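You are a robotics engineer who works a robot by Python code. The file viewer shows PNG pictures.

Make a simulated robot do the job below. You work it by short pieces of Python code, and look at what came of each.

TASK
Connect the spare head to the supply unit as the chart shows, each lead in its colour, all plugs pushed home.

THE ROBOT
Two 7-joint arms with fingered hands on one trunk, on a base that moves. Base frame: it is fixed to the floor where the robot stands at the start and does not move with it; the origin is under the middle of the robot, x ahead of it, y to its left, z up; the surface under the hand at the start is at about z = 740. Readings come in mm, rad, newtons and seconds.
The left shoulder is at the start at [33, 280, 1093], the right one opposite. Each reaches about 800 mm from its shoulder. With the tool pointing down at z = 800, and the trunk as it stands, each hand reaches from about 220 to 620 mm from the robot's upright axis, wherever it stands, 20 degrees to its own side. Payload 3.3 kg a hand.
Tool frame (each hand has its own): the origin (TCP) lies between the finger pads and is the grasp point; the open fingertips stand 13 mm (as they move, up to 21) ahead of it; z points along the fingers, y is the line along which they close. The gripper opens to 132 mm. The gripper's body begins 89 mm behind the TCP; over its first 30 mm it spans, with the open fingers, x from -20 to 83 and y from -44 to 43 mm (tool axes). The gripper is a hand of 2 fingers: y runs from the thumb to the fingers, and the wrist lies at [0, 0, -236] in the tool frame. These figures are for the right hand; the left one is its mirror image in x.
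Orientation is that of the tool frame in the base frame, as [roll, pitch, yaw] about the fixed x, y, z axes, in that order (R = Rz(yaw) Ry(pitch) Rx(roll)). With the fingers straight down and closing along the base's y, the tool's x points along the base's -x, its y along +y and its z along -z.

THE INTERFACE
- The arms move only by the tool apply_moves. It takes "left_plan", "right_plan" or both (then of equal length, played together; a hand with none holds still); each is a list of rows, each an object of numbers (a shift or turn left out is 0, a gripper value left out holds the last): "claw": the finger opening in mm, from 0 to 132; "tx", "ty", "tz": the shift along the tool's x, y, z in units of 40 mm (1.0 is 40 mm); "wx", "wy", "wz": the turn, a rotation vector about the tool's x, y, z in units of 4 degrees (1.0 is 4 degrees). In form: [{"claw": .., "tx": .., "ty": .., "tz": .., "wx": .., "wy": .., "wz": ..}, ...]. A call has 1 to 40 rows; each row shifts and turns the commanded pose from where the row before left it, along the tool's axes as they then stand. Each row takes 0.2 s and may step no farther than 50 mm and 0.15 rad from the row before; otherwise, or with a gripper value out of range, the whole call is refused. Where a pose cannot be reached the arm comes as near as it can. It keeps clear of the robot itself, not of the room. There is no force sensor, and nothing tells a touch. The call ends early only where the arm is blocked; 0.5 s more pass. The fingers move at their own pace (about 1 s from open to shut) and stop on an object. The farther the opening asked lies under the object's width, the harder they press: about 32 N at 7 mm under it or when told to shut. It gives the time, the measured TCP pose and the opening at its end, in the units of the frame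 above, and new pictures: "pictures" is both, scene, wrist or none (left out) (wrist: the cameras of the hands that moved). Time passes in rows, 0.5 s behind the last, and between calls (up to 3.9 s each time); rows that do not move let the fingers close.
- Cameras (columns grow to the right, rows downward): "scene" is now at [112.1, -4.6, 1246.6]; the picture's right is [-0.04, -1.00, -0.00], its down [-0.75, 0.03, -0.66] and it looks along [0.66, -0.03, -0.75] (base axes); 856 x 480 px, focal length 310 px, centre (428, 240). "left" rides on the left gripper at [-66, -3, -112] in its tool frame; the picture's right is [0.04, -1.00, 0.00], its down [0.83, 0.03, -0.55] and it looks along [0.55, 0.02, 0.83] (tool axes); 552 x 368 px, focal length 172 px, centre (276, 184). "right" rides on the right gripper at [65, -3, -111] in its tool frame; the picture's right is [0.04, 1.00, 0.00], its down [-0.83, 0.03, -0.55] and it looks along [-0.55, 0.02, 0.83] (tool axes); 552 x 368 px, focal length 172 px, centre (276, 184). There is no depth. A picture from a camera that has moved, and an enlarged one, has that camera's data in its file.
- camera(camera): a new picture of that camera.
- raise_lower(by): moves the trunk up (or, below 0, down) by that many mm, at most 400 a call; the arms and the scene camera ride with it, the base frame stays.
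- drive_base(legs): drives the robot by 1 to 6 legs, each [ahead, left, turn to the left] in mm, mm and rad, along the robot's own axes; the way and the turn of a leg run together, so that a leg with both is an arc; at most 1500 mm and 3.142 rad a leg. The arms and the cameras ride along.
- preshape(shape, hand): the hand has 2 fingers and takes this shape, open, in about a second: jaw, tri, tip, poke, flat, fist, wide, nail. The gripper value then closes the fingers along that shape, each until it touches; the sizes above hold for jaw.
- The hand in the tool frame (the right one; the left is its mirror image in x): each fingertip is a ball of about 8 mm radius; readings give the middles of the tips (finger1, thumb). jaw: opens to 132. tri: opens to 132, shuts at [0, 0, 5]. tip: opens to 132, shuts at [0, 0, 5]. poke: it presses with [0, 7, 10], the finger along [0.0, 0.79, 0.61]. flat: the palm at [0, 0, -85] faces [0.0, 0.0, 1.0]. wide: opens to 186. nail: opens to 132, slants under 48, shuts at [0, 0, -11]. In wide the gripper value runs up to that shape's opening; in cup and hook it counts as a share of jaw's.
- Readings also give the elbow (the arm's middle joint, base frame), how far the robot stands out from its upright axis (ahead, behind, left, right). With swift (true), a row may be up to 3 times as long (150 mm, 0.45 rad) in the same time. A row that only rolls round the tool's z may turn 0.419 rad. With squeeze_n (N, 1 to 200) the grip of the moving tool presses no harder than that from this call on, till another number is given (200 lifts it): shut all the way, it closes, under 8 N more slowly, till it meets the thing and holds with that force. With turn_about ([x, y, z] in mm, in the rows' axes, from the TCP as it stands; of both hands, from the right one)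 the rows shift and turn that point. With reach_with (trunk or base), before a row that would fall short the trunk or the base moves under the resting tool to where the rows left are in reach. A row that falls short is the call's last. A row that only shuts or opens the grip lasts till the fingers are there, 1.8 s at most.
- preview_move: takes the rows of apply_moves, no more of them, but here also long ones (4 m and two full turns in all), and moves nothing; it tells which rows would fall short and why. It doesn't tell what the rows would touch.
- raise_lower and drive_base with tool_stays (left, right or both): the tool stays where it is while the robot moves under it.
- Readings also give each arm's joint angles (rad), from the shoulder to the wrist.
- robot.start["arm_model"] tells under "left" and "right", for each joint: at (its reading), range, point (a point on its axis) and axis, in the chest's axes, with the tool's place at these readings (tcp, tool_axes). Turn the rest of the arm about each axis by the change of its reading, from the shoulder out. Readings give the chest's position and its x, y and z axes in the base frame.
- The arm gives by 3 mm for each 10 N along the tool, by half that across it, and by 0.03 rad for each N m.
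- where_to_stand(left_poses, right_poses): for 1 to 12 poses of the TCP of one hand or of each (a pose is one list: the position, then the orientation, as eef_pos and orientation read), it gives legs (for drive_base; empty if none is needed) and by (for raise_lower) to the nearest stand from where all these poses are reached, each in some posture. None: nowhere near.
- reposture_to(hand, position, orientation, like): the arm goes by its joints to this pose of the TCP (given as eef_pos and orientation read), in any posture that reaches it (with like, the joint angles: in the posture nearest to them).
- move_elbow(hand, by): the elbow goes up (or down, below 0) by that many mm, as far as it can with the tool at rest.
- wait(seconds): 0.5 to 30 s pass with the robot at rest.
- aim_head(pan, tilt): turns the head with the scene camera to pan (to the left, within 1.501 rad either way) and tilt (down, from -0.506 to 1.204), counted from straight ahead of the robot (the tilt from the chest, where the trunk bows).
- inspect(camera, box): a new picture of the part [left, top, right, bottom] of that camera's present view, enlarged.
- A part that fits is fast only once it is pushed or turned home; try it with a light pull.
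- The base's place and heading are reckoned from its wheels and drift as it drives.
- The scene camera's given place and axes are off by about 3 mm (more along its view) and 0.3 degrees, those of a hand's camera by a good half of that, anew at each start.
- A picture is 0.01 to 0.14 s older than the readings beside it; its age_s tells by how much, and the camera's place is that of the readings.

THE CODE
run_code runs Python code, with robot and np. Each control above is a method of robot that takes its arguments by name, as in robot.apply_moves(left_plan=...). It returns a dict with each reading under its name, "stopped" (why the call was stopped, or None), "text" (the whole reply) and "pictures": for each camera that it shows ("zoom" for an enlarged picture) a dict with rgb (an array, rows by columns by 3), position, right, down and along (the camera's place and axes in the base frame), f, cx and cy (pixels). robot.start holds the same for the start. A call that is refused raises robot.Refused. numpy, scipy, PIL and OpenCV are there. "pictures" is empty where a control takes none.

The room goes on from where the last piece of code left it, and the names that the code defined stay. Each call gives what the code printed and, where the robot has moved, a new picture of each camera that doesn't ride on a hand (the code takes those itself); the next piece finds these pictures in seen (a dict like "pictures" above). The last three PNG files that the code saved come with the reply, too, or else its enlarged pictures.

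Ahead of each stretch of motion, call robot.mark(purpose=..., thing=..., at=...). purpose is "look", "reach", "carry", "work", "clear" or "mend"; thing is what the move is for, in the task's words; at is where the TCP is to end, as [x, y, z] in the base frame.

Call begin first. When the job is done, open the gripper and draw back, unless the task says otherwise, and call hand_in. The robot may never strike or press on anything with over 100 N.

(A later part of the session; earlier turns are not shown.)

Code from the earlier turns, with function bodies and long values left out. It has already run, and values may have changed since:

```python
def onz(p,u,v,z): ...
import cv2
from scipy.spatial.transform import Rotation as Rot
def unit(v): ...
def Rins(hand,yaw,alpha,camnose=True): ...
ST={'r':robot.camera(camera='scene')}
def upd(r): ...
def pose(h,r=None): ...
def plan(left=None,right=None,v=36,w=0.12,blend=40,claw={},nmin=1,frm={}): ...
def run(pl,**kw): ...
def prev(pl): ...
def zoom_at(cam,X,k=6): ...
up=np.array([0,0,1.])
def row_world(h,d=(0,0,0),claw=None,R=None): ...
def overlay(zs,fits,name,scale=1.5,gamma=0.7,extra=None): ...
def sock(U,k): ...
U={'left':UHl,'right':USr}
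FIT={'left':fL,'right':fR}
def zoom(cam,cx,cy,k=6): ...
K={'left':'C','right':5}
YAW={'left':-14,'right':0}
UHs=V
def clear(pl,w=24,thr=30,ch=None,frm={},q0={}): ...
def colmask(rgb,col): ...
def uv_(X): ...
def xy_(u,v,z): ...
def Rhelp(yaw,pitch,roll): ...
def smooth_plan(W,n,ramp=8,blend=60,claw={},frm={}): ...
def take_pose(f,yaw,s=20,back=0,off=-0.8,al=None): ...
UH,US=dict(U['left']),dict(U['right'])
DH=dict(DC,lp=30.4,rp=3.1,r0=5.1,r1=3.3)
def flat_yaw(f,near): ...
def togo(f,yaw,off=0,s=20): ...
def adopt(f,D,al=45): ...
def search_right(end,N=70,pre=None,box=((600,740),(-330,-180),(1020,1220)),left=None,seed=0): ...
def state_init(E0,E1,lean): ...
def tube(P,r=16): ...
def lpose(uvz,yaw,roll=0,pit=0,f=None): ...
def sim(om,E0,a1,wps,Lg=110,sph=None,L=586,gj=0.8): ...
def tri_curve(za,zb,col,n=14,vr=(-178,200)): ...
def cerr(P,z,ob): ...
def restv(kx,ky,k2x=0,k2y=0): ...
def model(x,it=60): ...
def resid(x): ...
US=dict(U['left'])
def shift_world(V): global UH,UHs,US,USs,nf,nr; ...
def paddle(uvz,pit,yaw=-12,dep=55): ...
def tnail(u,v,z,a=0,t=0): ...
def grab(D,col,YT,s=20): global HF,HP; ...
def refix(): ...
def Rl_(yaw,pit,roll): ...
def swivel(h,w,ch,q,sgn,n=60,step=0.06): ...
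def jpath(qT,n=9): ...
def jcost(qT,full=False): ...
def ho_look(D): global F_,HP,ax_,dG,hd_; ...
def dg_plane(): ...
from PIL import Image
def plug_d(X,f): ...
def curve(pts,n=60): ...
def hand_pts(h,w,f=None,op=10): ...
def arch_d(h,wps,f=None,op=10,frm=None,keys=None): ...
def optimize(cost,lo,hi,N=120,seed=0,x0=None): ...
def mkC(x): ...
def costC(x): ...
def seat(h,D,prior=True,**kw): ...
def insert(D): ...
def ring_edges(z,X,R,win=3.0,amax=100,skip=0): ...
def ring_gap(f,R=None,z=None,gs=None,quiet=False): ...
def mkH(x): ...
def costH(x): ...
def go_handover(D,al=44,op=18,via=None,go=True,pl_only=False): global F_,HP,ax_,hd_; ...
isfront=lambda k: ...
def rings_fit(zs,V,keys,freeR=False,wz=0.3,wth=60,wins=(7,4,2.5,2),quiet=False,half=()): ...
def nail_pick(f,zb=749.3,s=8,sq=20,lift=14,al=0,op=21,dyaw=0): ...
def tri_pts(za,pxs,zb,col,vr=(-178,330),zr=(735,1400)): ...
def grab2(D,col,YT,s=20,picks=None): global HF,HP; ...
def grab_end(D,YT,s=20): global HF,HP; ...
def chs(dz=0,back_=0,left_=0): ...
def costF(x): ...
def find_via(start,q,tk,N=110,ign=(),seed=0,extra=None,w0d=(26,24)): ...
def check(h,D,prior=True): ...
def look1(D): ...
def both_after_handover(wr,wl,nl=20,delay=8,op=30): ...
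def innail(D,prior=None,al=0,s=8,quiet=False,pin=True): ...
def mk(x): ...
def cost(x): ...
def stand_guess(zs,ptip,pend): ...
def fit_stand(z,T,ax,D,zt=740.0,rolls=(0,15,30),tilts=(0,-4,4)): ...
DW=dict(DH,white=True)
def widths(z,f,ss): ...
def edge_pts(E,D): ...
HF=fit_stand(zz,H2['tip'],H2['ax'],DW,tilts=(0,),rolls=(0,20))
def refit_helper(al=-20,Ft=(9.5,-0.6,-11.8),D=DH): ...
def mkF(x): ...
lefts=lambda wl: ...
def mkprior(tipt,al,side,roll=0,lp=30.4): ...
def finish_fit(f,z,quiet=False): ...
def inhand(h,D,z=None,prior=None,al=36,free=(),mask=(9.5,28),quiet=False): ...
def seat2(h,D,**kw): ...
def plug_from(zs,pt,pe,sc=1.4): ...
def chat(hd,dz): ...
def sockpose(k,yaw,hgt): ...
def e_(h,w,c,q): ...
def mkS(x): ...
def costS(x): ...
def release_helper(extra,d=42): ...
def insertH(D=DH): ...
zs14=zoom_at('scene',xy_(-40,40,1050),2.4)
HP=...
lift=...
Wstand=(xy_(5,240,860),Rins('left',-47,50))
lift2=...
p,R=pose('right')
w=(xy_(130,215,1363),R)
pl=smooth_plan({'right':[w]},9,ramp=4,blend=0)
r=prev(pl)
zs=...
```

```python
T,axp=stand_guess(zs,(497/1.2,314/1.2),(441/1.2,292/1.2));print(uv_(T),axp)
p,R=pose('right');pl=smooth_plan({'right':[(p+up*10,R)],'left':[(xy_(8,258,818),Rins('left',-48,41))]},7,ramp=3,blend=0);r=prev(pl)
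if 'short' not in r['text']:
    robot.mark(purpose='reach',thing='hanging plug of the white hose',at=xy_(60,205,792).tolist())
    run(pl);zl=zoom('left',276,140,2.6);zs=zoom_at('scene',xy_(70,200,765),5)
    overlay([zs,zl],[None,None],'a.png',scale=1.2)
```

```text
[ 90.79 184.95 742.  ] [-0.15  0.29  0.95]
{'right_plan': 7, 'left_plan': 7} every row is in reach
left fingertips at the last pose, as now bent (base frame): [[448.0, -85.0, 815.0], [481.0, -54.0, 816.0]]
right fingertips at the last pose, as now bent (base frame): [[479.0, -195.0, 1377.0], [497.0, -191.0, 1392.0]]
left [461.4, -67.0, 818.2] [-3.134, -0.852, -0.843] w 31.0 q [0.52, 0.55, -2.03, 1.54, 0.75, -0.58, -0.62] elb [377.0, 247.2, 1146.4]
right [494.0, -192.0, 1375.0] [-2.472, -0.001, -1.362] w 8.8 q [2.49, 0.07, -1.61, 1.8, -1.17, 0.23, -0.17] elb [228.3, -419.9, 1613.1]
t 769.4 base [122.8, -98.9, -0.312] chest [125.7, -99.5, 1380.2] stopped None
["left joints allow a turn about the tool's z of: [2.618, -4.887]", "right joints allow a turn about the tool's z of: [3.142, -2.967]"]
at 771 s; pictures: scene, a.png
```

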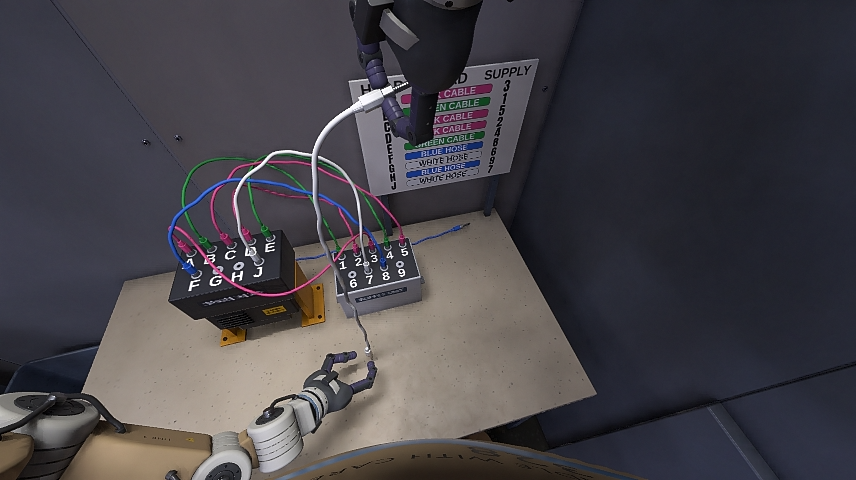

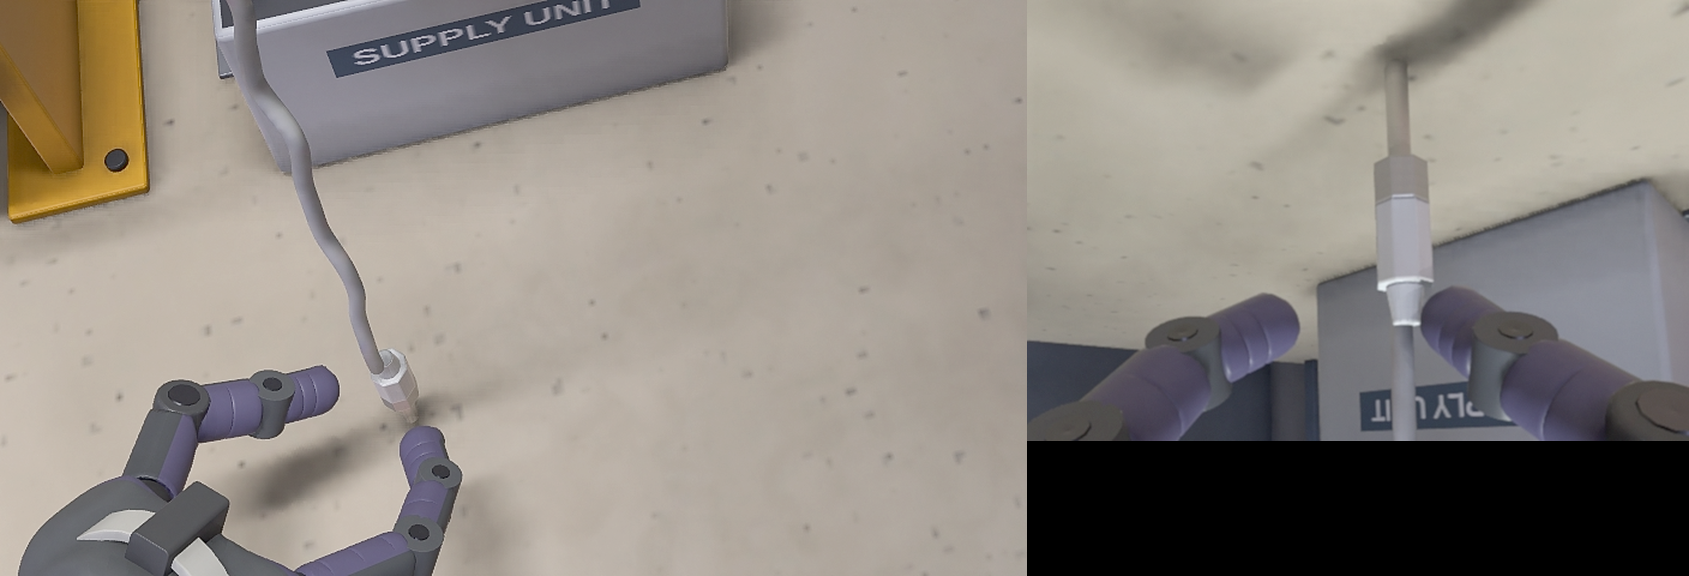

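```python
def on_tab(f,zt=740.0,k=0.6):
    o=f['z']['position'];dd=(f['tip']-o)*((zt-f['tip'][2])/(f['tip'][2]-o[2]))*k;return dict(f,F=f['F']+dd,tip=f['tip']+dd)
def grab3(D,T,ax,near=-45,off=0.8):
    global HF,HP
    zz=zoom_at('left',T+ax*36,3.6);HF=fit_stand(zz,T,ax,D,tilts=(0,-6,6),rolls=(0,22));overlay([zz],[HF],'b.png',scale=1.5,gamma=1)
    if HF['inl']<0.65 or abs(HF['tip'][2]-740)>4.5: print('poor fit');return False
    HF=on_tab(HF);YT=flat_yaw(HF,near);w,e=togo(HF,YT,off=off)
    wps=([take_pose(HF,YT,back=26,off=0,s=30)] if e[0]>40 else [])+[take_pose(HF,YT,off=off+0.5)];pl=plan(left=wps,v=16,w=0.09,blend=20);clear(pl,w=30,thr=20)
    if 'short' in prev(pl)['text']:return False
    run(pl)
    for i in range(3):
        zz=zoom_at('left',HF['tip']+HF['ax']*36,3.2);HF=fit_stand(zz,HF['tip'],HF['ax'],D,tilts=(0,),rolls=(0,22))
        if HF['inl']<0.65 or abs(HF['tip'][2]-740)>4:break
        HF=on_tab(HF,k=0.4);YT=flat_yaw(HF,YT);w,e=togo(HF,YT,off=off);dR=np.degrees(Rot.from_matrix(pose('left')[1].T@w[1]).magnitude())
        if abs(e[0])<1.3 and abs(e[1])<3 and abs(e[2])<3 and dR<9:
            run({'left_plan':[{'claw':0},{},{}]});adopt(HF,D);HP=innail(DH,prior=HP);overlay([FIT['left']['z'],HP['z']],[FIT['left'],HP],'a.png',scale=1.4,gamma=1);return True
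        if i==2 or np.abs(e).max()>12:break
        run(plan(left=[w],v=6,w=0.08))
    overlay([zz],[HF],'a.png',scale=2,gamma=1);return False
T=onz(zl,(1396-1027)/1.2,62/1.2,740.5);print(uv_(T))
ok=grab3(DW,T,unit(np.array([0.03,0.04,1])));print(ok)
```

```text
[  6.56 244.33 740.5 ]
[(np.float64(0.14), np.float64(738.7), [-0.0, 5.0]), (np.float64(0.11), np.float64(737.9), [8.0, -3.0]), (np.float64(0.12), np.float64(737.9), [11.0, -5.0]), (np.float64(0.12), np.float64(737.1), [2.0, 3.0]), (np.float64(0.12), np.float64(736.8), [7.0, -2.0])]
poor fit
False
at 776 s; pictures: b.png
```

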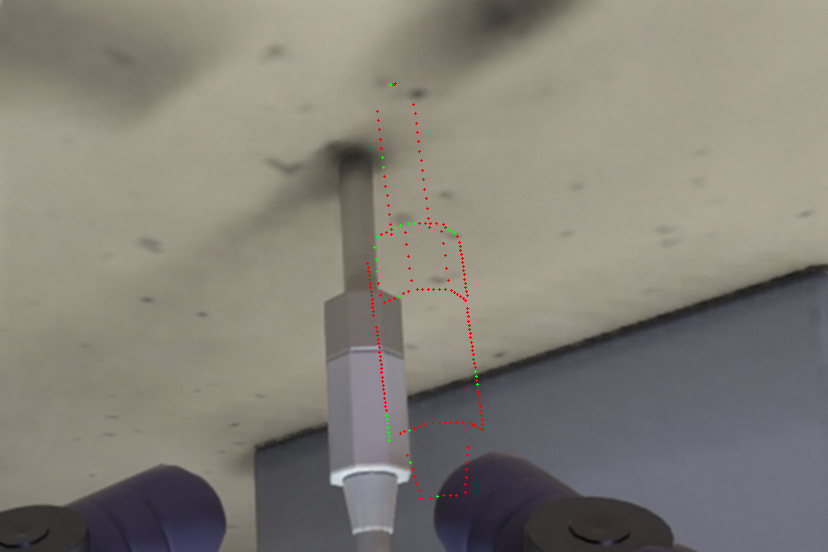

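```python
T=onz(HF['z'],356/1.5,157/1.5,740.5);print(uv_(T))
ok=grab3(DW,T,unit(np.array([0.0,0.04,1])));print(ok)
```

```text
[ 27.63 229.68 740.5 ]
[(np.float64(0.8), np.float64(740.8), [-0.0, 1.0]), (np.float64(0.74), np.float64(740.4), [-2.0, 3.0]), (np.float64(0.68), np.float64(740.2), [-2.0, 3.0]), (np.float64(0.7), np.float64(740.4), [-1.0, 1.0]), (np.float64(0.73), np.float64(741.9), [-1.0, 2.0])]
  inl 0.80 to go: ahead 27.5 side -6.6 up -23.8
left margin 0.54 {} end q [0.59, 0.5, -1.99, 1.39, 0.49, -0.49, -0.46] elb [ 395.  232. 1151.]
{'left_plan': 4} every row is in reach
left fingertips at the last pose, as now bent (base frame): [[469.0, -100.0, 791.0], [505.0, -71.0, 792.0]]
left [485.4, -81.2, 794.0] [3.135, -0.799, -0.897] w 31.0 q [0.58, 0.51, -1.98, 1.4, 0.51, -0.49, -0.48] elb [395.4, 234.2, 1153.1]
right [493.7, -191.9, 1374.9] [-2.472, -0.001, -1.362] w 8.8 q [2.49, 0.07, -1.61, 1.8, -1.17, 0.23, -0.17] elb [228.3, -419.9, 1613.1]
t 777.9 base [122.7, -98.9, -0.312] chest [125.8, -99.6, 1380.2] stopped None
["left joints allow a turn about the tool's z of: [2.967, -4.887]"]
[(np.float64(0.86), np.float64(740.4), [-3.0, 4.0]), (np.float64(0.65), np.float64(738.5), [0.0, -1.0])]
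  inl 0.85 to go: ahead -1.4 side 0.4 up -0.2
left [485.0, -81.4, 793.7] [-3.135, -0.868, -0.892] w 31.0 q [0.52, 0.48, -2.0, 1.33, 0.63, -0.44, -0.51] elb [379.3, 230.2, 1140.9]
right [493.8, -192.0, 1374.9] [-2.472, -0.001, -1.362] w 8.8 q [2.49, 0.07, -1.61, 1.8, -1.17, 0.23, -0.17] elb [228.3, -419.9, 1613.1]
t 780.6 base [122.8, -98.9, -0.312] chest [125.8, -99.6, 1380.2] stopped None
["left joints allow a turn about the tool's z of: [2.793, -5.061]"]
[(np.float64(0.82), np.float64(740.2), [-4.0, 5.0]), (np.float64(0.75), np.float64(740.3), [-4.0, 5.0])]
  inl 0.82 to go: ahead -1.7 side -0.3 up -0.2
left [483.3, -81.9, 793.0] [3.134, -0.892, -0.883] w 31.0 q [0.51, 0.48, -2.0, 1.31, 0.66, -0.41, -0.51] elb [376.5, 227.3, 1136.9]
right [493.8, -191.9, 1374.9] [-2.472, -0.001, -1.362] w 8.8 q [2.49, 0.07, -1.61, 1.8, -1.17, 0.23, -0.17] elb [228.3, -419.9, 1613.1]
t 782.9 base [122.8, -98.9, -0.312] chest [125.7, -99.5, 1380.2] stopped None
["left joints allow a turn about the tool's z of: [2.793, -5.061]"]
[(np.float64(0.8), np.float64(739.5), [-4.0, 5.0]), (np.float64(0.29), np.float64(738.5), [-3.0, 2.0])]
  inl 0.80 to go: ahead 0.2 side 0.1 up 0.1
left [483.2, -81.7, 792.8] [3.136, -0.892, -0.883] w 0.0 q [0.51, 0.48, -2.0, 1.31, 0.66, -0.41, -0.51] elb [376.5, 232.4, 1136.7]
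right [493.9, -192.0, 1374.9] [-2.472, -0.001, -1.362] w 8.8 q [2.49, 0.07, -1.61, 1.8, -1.17, 0.23, -0.17] elb [228.3, -419.9, 1613.1]
t 786.6 base [122.8, -98.9, -0.312] chest [125.8, -99.6, 1380.2] stopped None
["left joints allow a turn about the tool's z of: [2.793, -5.061]"]
tip_t [-35.    -0.8   43.35] alpha 40.0 side -0.5 s 20.9 off 6.6 roll -11 inl 0.24 rms 0.37
[[0.0, 5.5, 5.9], [0.1, -7.7, 5.2]]
helper F_t [  8.08  -0.74 -13.92] alpha -17.9 side -0.6 s 8.6 off -0.3 roll -2 inl 0.64 depth fix -4.500000000000023
True
at 788 s; pictures: scene, b.png, a.png
```

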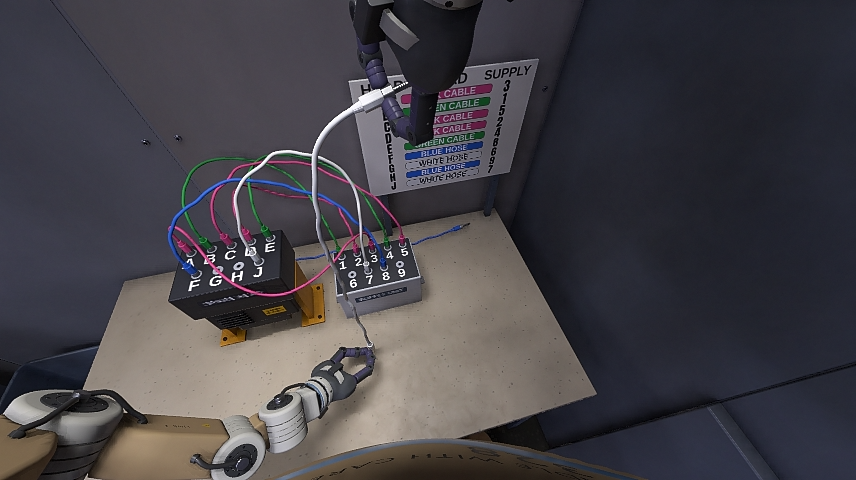

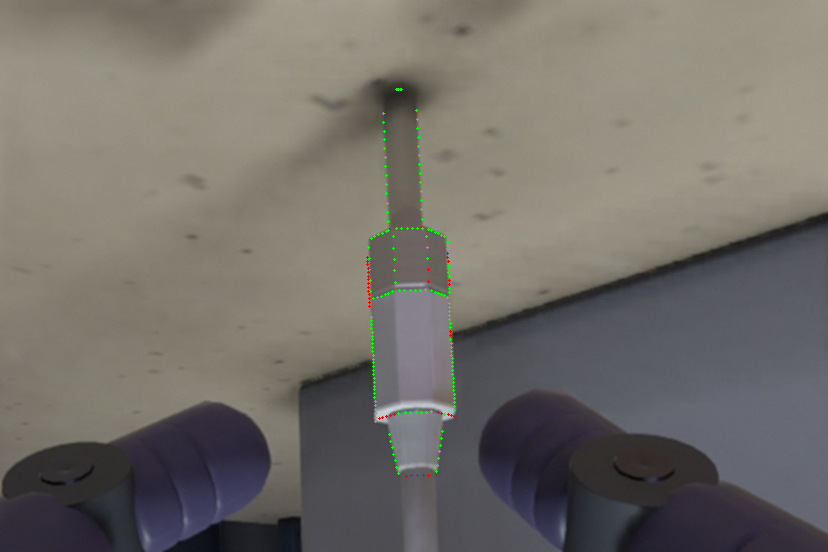

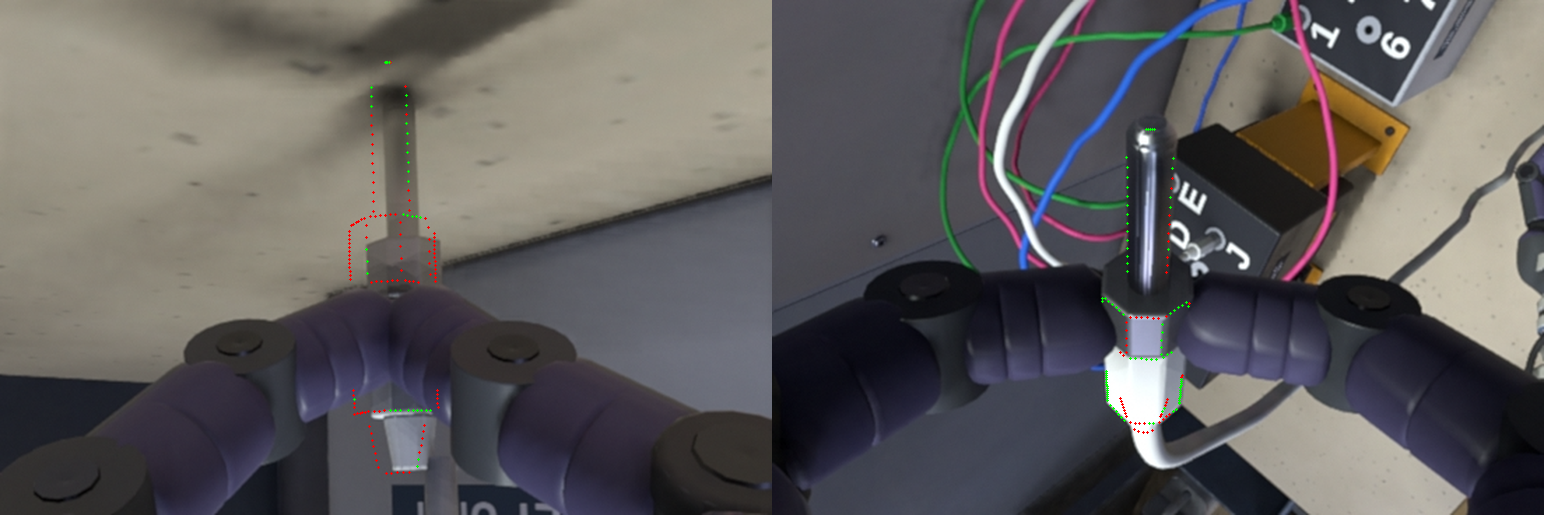

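```python
robot.mark(purpose='mend',thing='hanging plug of the white hose',at=pose('left')[0].tolist())
run({'left_plan':[{'claw':30},{},{}]});r=upd(robot.wait(seconds=1.5))
zs=zoom_at('scene',pose('left')[0],6);zl=zoom('left',276,150,3.2)
im=Image.fromarray(zs['rgb']).crop((278,120,578,360)).resize((1200,960),Image.LANCZOS);im.save('b.png');overlay([zl],[None],'a.png',scale=2.2,gamma=1)
```

```text
left [483.3, -81.7, 792.7] [3.136, -0.892, -0.883] w 30.8 q [0.51, 0.48, -2.0, 1.31, 0.66, -0.41, -0.51] elb [376.5, 232.4, 1136.7]
right [493.9, -192.0, 1374.9] [-2.472, -0.001, -1.362] w 8.7 q [2.49, 0.07, -1.61, 1.8, -1.17, 0.23, -0.17] elb [228.3, -419.9, 1613.1]
t 790.1 base [122.8, -98.9, -0.312] chest [125.8, -99.6, 1380.2] stopped None
["left joints allow a turn about the tool's z of: [2.793, -5.061]"]
at 794 s; pictures: scene, b.png, a.png
```

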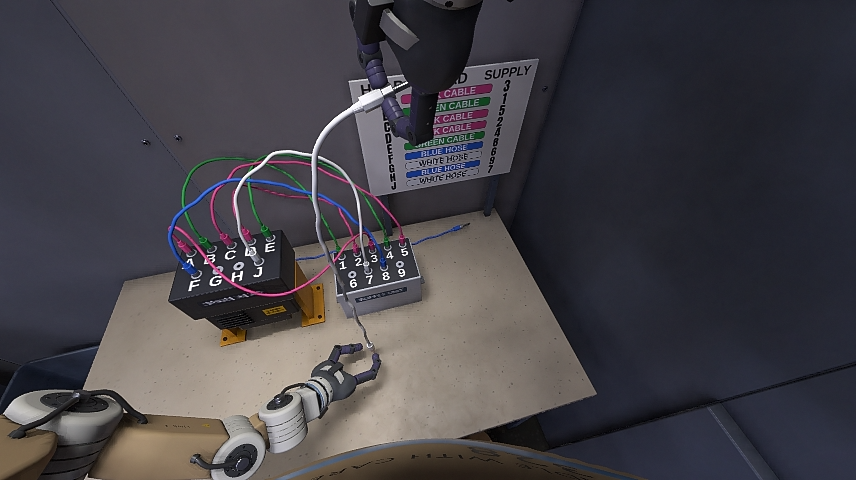

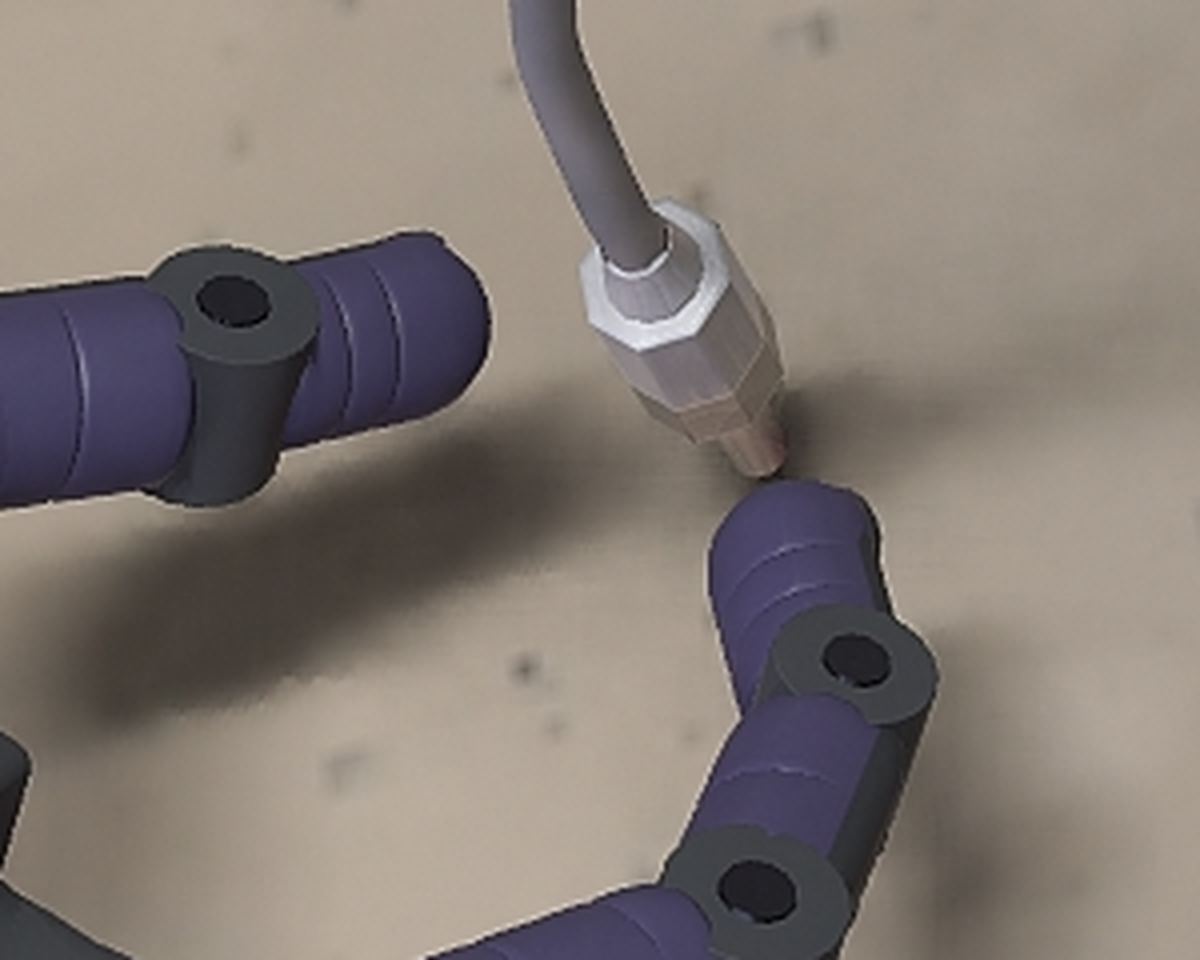

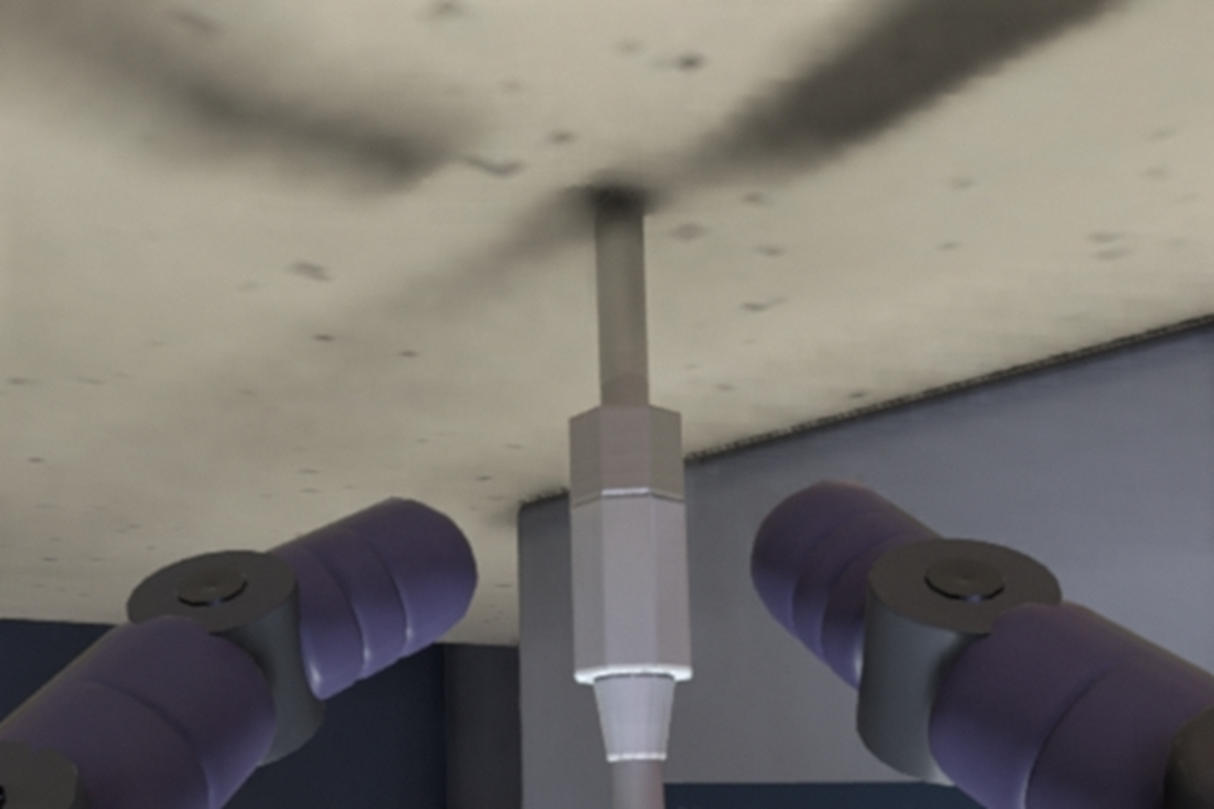

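```python
cp=lambda x,y:(278+x/4,120+y/4)
def scene_rel(zs,pe,pt,b1,b2,s=20):
    p,R=pose('left');tips=[p+R@np.array(t) for t in ST['r']['left_fingertips']];zb=np.mean([t[2] for t in tips])
    Tt=onz(zs,*pt,743.3);Ee=onz(zs,*pe,740.3+63*0.997);ax=unit(Ee-Tt);Ee=onz(zs,*pe,743.3+60*ax[2]);ax=unit(Ee-Tt);mid=(onz(zs,*b1,zb)+onz(zs,*b2,zb))/2;offs=np.mean(tips,0)-mid;offs[2]=0
    print('scene-to-hand offset',offs,'tilt',np.degrees(ax[:2]));F=Ee-ax*32.6+offs;return dict(F=F,ax=ax,tip=F-ax*30.4,inl=1)
Hs=scene_rel(zs,cp(654,273),cp(757,452),cp(405,325),cp(793,565));togo(Hs,-51)
zl=zoom('left',276,150,3.2)
for D_ in (DH,DW):
    H_=fit_stand(zl,Hs['tip'],Hs['ax'],D_,tilts=(0,),rolls=(0,22));togo(H_,flat_yaw(H_,-50));print(flat_yaw(H_,-50))
    if D_ is DH:Hh=H_
overlay([zl],[Hh],'a.png',scale=2.2,gamma=1)
```

```text
scene-to-hand offset [-2.24 -2.33  0.  ] tilt [-1.63  2.37]
  inl 1.00 to go: ahead 14.0 side -0.9 up 1.4
[(np.float64(0.84), np.float64(739.0), [-4.0, 5.0]), (np.float64(0.84), np.float64(739.0), [-4.0, 5.0])]
  inl 0.83 to go: ahead 15.3 side -1.5 up -0.4
-49.34041859720617
[(np.float64(0.8), np.float64(740.0), [-6.0, 7.0]), (np.float64(0.8), np.float64(740.0), [-6.0, 7.0])]
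  inl 0.81 to go: ahead 10.5 side -1.6 up 0.1
-50.06939288568009
at 794 s; pictures: a.png
```

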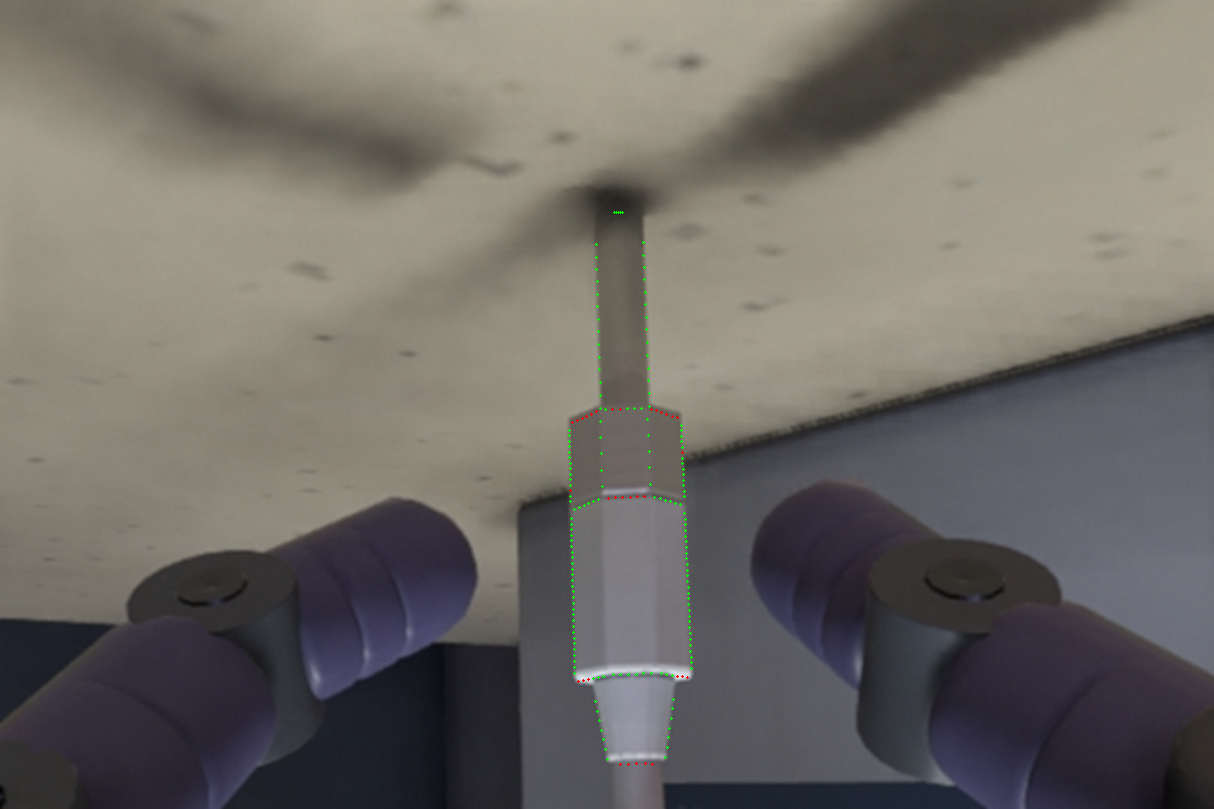

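```python
Hs2=dict(Hs,F=Hs['F']*0.7+Hh['F']*0.3,ax=unit(Hs['ax']*0.7+Hh['ax']*0.3))
w=take_pose(Hs2,-49.5,off=0);run(plan(left=[w],v=7,w=0.08))
zs=zoom_at('scene',pose('left')[0],6);zl=zoom('left',276,150,3.2)
HF=fit_stand(zl,Hh['tip'],Hh['ax'],DH,tilts=(0,),rolls=(0,22));togo(HF,-49.5)
im=Image.fromarray(zs['rgb']).crop((278,120,578,360)).resize((1200,960),Image.LANCZOS);im.save('b.png')
```

```text
left [492.5, -90.6, 794.5] [3.128, -0.851, -0.855] w 30.8 q [0.54, 0.47, -1.96, 1.33, 0.57, -0.46, -0.48] elb [382.6, 223.1, 1142.0]
right [494.1, -192.2, 1374.8] [-2.472, -0.001, -1.362] w 8.7 q [2.49, 0.07, -1.61, 1.8, -1.17, 0.23, -0.17] elb [228.3, -419.9, 1613.1]
t 794.6 base [122.8, -98.9, -0.312] chest [126.0, -99.8, 1380.2] stopped None
["left joints allow a turn about the tool's z of: [2.967, -4.887]"]
[(np.float64(0.88), np.float64(739.1), [-4.0, 5.0]), (np.float64(0.87), np.float64(739.1), [-4.0, 5.0])]
  inl 0.88 to go: ahead 1.9 side -0.3 up -1.9
at 795 s; pictures: scene, b.png
```

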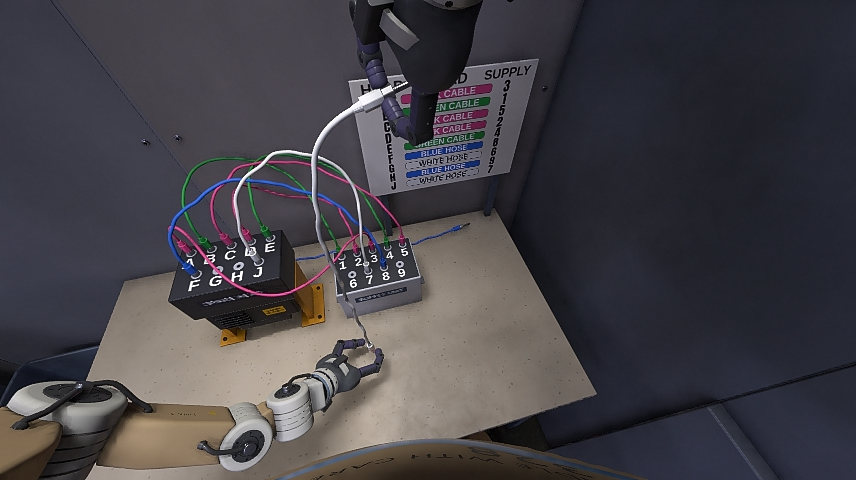

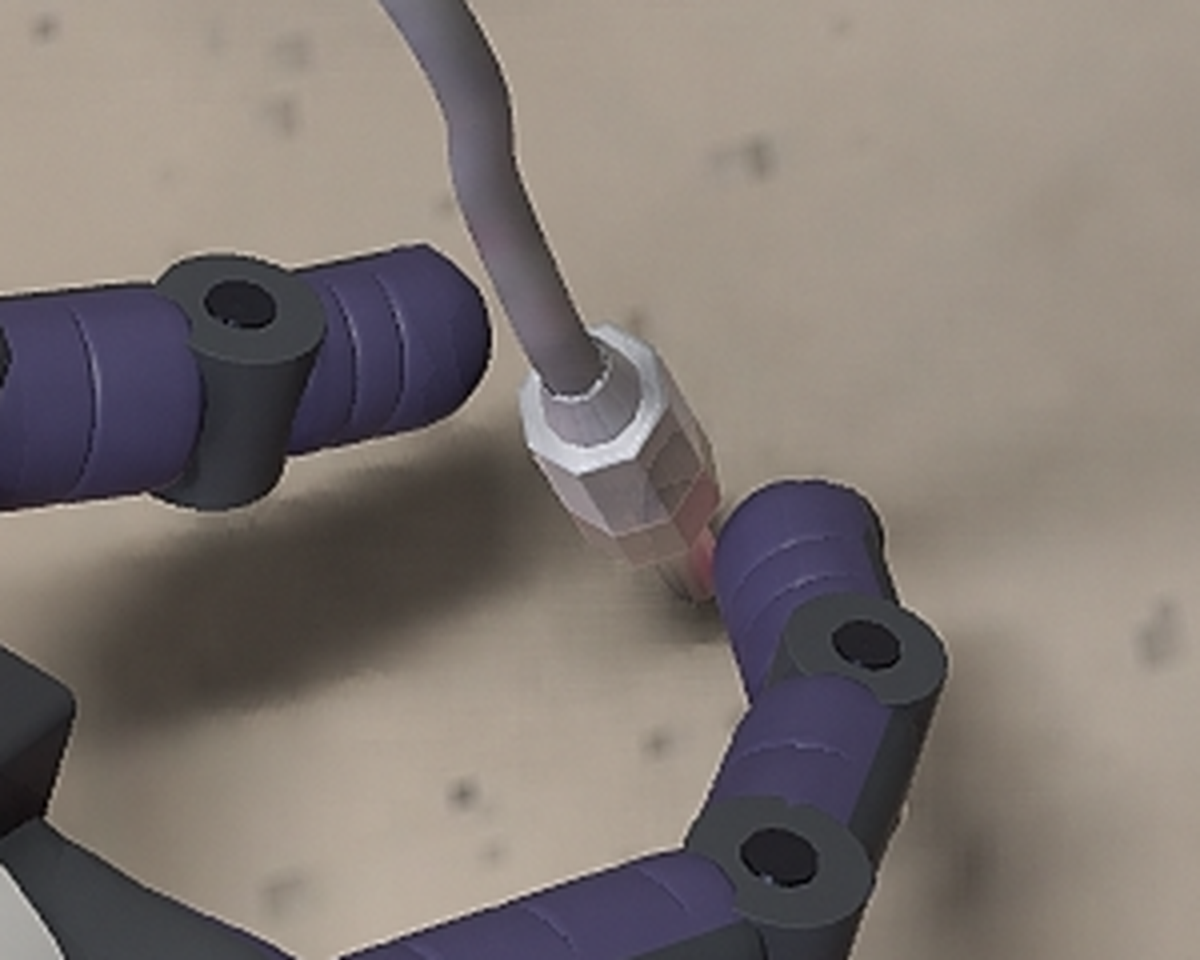

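```python
p,R=pose('left');hd=unit(R[:,2]*[1,1,0])
run({'left_plan':[row_world('left',hd*1.6-up*1.0),{},{'claw':0},{},{}]});adopt(HF,DH);HP=innail(DH,prior=HP);overlay([FIT['left']['z'],HP['z']],[FIT['left'],HP],'a.png',scale=1.4,gamma=1)
```

```text
left [494.0, -92.1, 793.0] [3.126, -0.851, -0.853] w 12.2 q [0.54, 0.46, -1.96, 1.32, 0.56, -0.46, -0.47] elb [384.2, 222.9, 1143.0]
right [493.9, -192.1, 1374.9] [-2.472, -0.001, -1.362] w 8.6 q [2.49, 0.07, -1.61, 1.8, -1.17, 0.23, -0.17] elb [228.3, -419.9, 1613.1]
t 796.8 base [122.8, -98.9, -0.312] chest [125.9, -99.7, 1380.2] stopped None
["left joints allow a turn about the tool's z of: [2.967, -4.887]"]
left tip_t [-34.33  -0.24  41.01] alpha 49.7 side -1.9 s 19.0 off -3.1 roll -2 inl 0.89 rms 0.34 
[[0.1, 11.2, 4.1], [0.2, -11.2, 2.8]]
helper F_t [  8.7   -0.67 -13.5 ] alpha -18.7 side -0.6 s 9.0 off 0.4 roll -4 inl 0.66 depth fix 0.9999999999999574
at 798 s; pictures: scene, a.png
```

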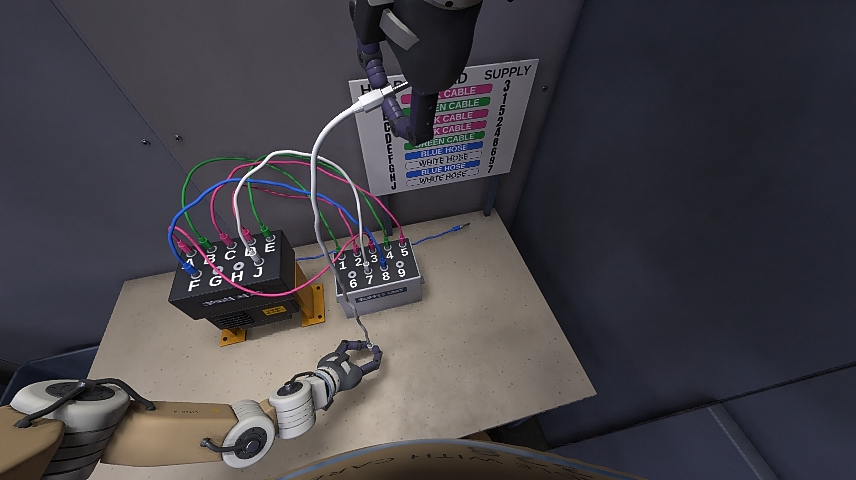

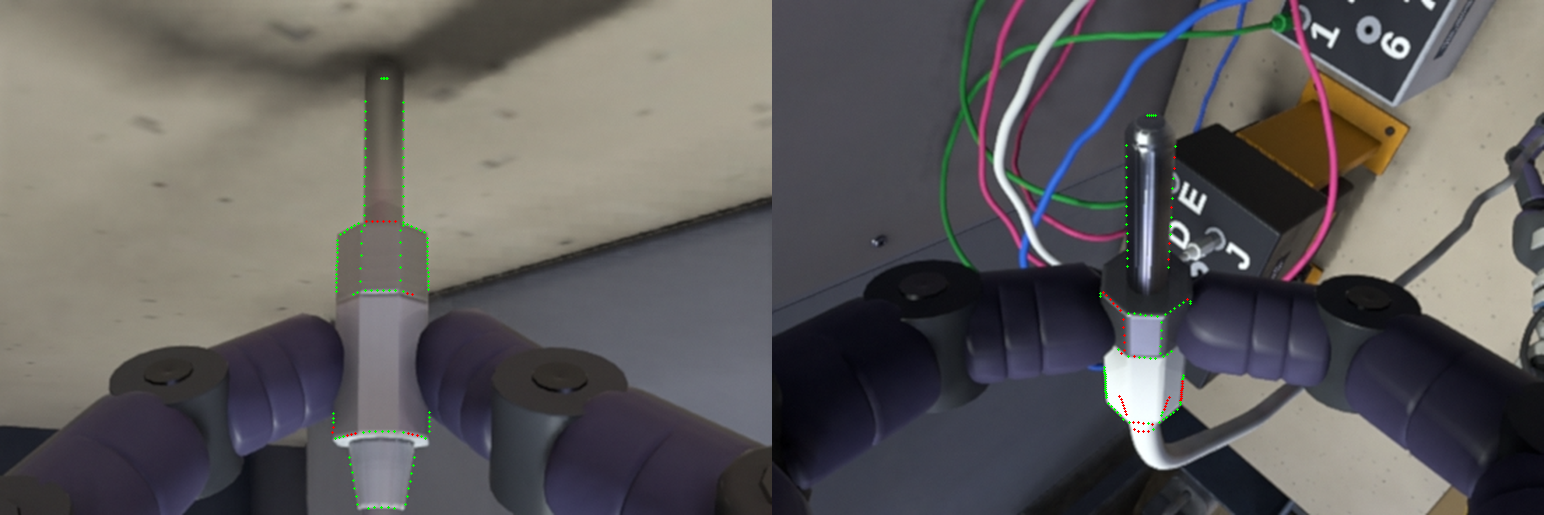

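```python
V=refix();shift_world(V)
zs=zoom_at('scene',xy_(-220,65,1010),6);zr=zoom_at('right',xy_(-220,70,1010),6)
m=colmask(zs14['rgb'],'pink');pxs=[((x-984)/1.15,y/1.15) for x,y in [(1222,170),(1235,200),(1243,240),(1250,275),(1257,305),(1268,335),(1285,362),(1310,390),(1350,410)]]
zs2=zoom_at('scene',xy_(-200,65,1010),4)
for t in tri_pts(zs14,pxs,zs2,'pink',vr=(-10,200),zr=(940,1110)):print(t)
overlay([zs,zr],[None,None],'a.png',scale=1.3,extra=[[sock(UHs,'G')],[sock(UH,'G')]])
```

```text
refix 4 holes, shift [ 0.38 -2.17  0.  ] turn -0.29
[[-264, 18, 1085]]
[[-253, 25, 1061]]
[[-241, 45, 1037]]
[[-226, 70, 1025]]
[[-223, 74, 995]]
[[-206, 93, 982]]
[[-184, 112, 976]]
[[-159, 122, 960]]
[[-108, 159, 1002]]
at 798 s; pictures: a.png
```

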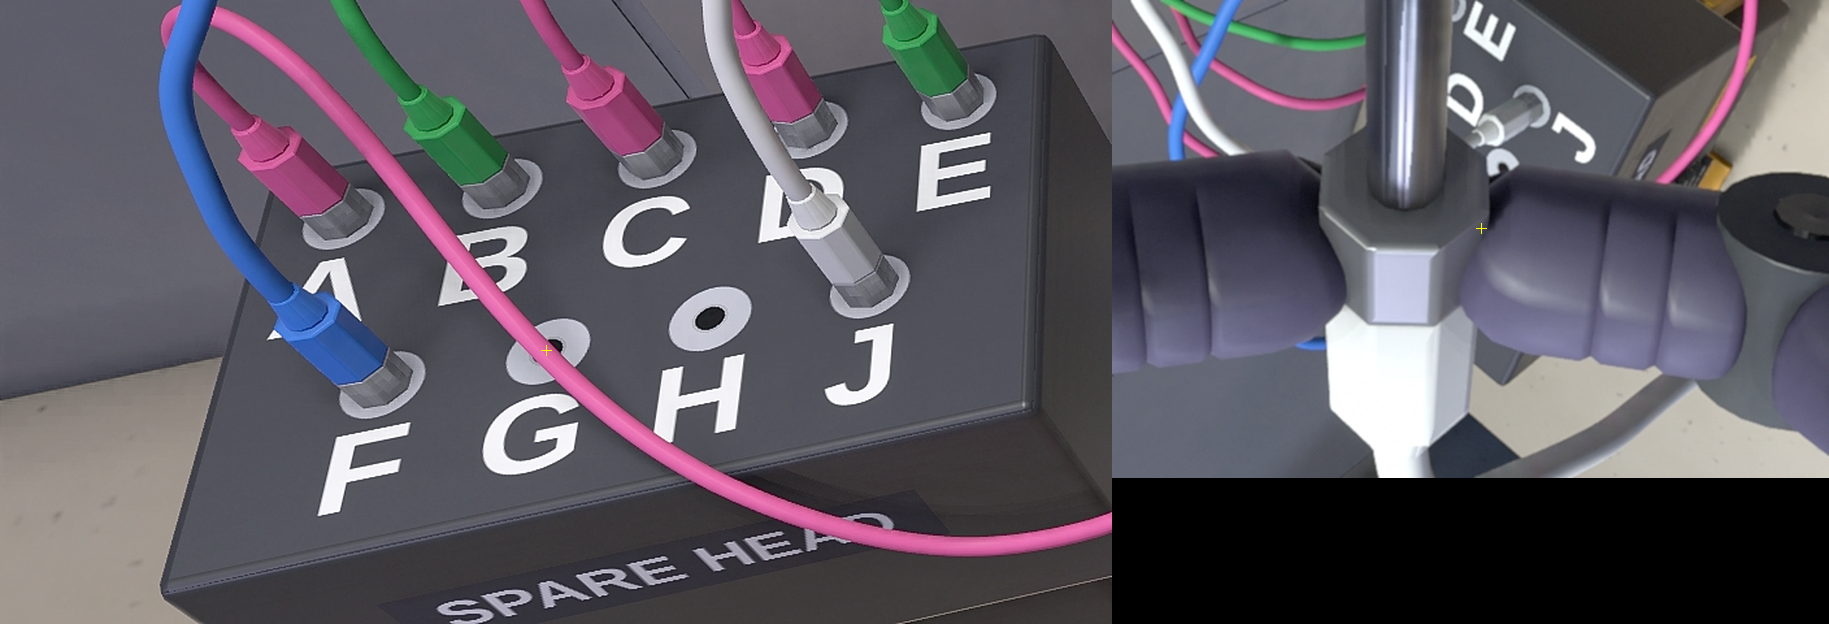

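```python
_colmask=globals().get('_colmask',colmask)
def colmask(rgb,col):
    if col!='white':return _colmask(rgb,col)
    h=cv2.cvtColor(rgb,cv2.COLOR_RGB2HSV);return (h[...,1]<22)&(h[...,2]>150)
zr=zoom_at('right',xy_(-30,45,1150),2.5);pxs=[((x-984)/1.15,y/1.15) for x,y in [(1337,240),(1350,180),(1390,125),(1440,98),(1500,78),(1570,105),(1625,160),(1640,230),(1620,310),(1592,375)]]
for t in tri_pts(zs14,pxs,zr,'white',vr=(-40,160),zr=(920,1300)):print(t)
overlay([zr],[None],'a.png',scale=1.8)
```

```text
[]
[[-104, 137, 1205]]
[[-118, 20, 1160]]
[[-93, -23, 1159]]
[[-44, 8, 1204]]
[[4, 3, 1189]]
[[48, -4, 1149]]
[[70, 3, 1095]]
[[71, 32, 1037]]
[[60, 128, 1070], [61, 98, 1033], [62, 52, 977]]
at 798 s; pictures: a.png
```

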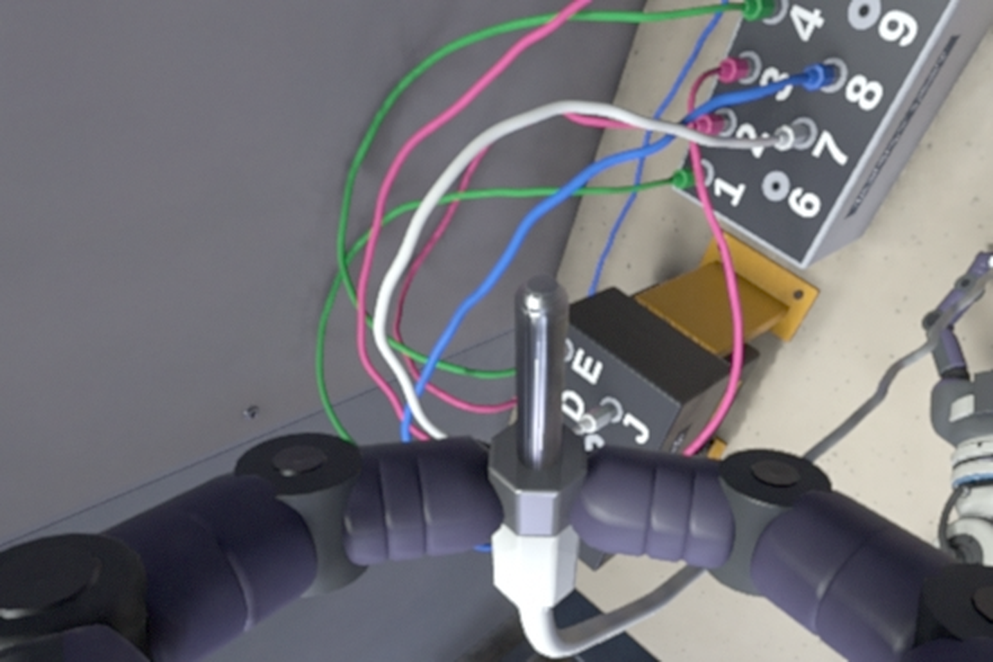

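```python
import inspect as _i
print(U, K, YAW, UH, US)
print({k:(np.round(v,1) if hasattr(v,'shape') and np.size(v)<10 else (v if np.isscalar(v) else '..')) for k,v in FIT['left'].items()})
s=robot.camera(camera='scene')['pictures']['scene']
from PIL import Image
Image.fromarray(s['rgb']).resize((1712,960),Image.LANCZOS).save('a.png')
```

```text
{'left': {'o': array([719.41, -82.95, 869.7 ]), 'th': np.float64(-0.09676320705382582), 'P': 40.49}, 'right': {'o': array([718. , -88.6, 869.8]), 'th': np.float64(-0.10995574287564276), 'P': 40.49}} {'left': 7, 'right': 5} {'left': -8, 'right': 0} {'o': array([745.69, 204.83, 989.35]), 'th': np.float64(-0.09753982888858626), 'P': 40.49} {'o': array([718.28, -84.39, 869.8 ]), 'th': np.float64(-0.10106586260645566), 'P': 40.49}
{'F': array([495.7, -95.6, 770.2]), 'R': array([[-0.7, -0.7, -0.1],
       [ 0.7, -0.7,  0.1],
       [-0.1, -0. ,  1. ]]), 'D': '..', 'inl': np.float64(0.9), 'rms': np.float64(0.3), 'uv': '..', 'ok': '..', 'tip': array([499.1, -98.5, 740.1]), 'ax': array([-0.1,  0.1,  1. ]), 'z': '..', 'Ft': array([-14.7,   0.7,  17.8]), 'Rt': array([[-0.8, -0. ,  0.6],
       [ 0. ,  1. ,  0. ],
       [-0.6,  0. , -0.8]]), 'tipt': array([-34.3,  -0.2,  41. ]), 'axt': array([ 0.6,  0. , -0.8]), 'al': np.float64(49.7), 'side': np.float64(-1.9), 's': np.float64(19.0), 'off': np.float64(-3.1)}
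at 798 s; pictures: a.png
```

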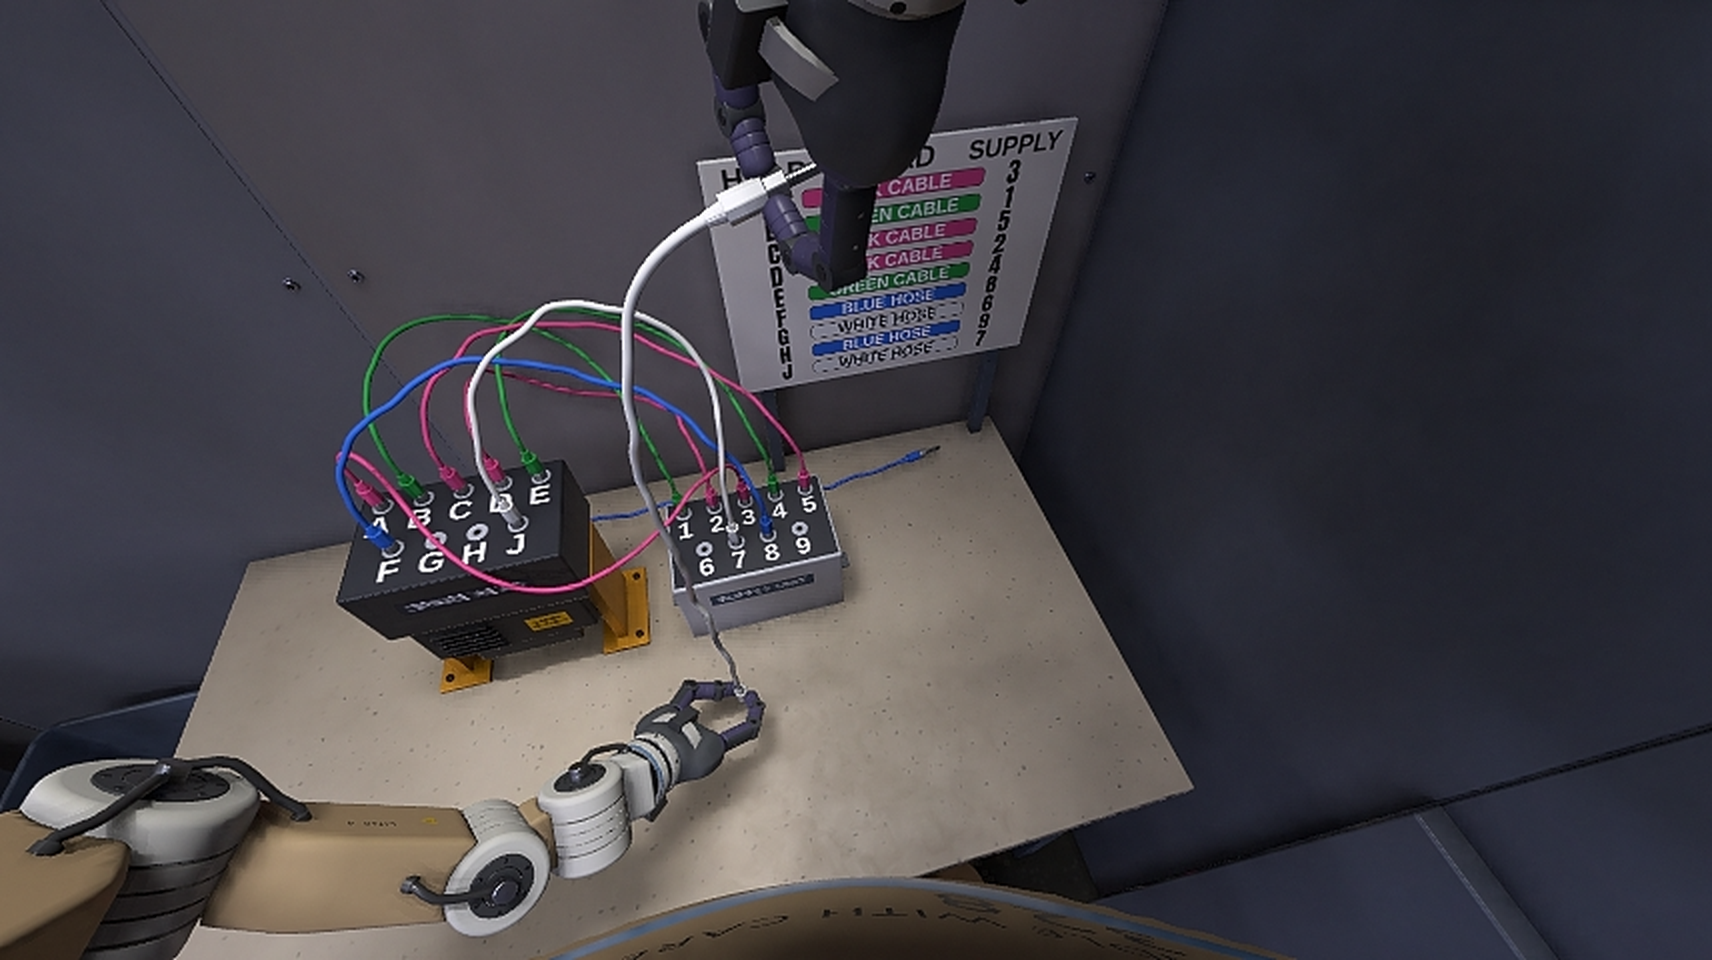

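```python
print(DH)
zz=zoom_at('scene',xy_(-229,61,1000),5.0)
overlay([zz],[None],'a.png',extra=[[xy_(-229,61,990),xy_(-229,61,1023)]],scale=1.6)
```

```text
{'W': 13.9, 'sn': 11.2, 'sb': 32.6, 'se': 42.6, 'r0': 5.1, 'r1': 3.3, 'rp': 3.1, 'lp': 30.4}
at 798 s; pictures: a.png
```

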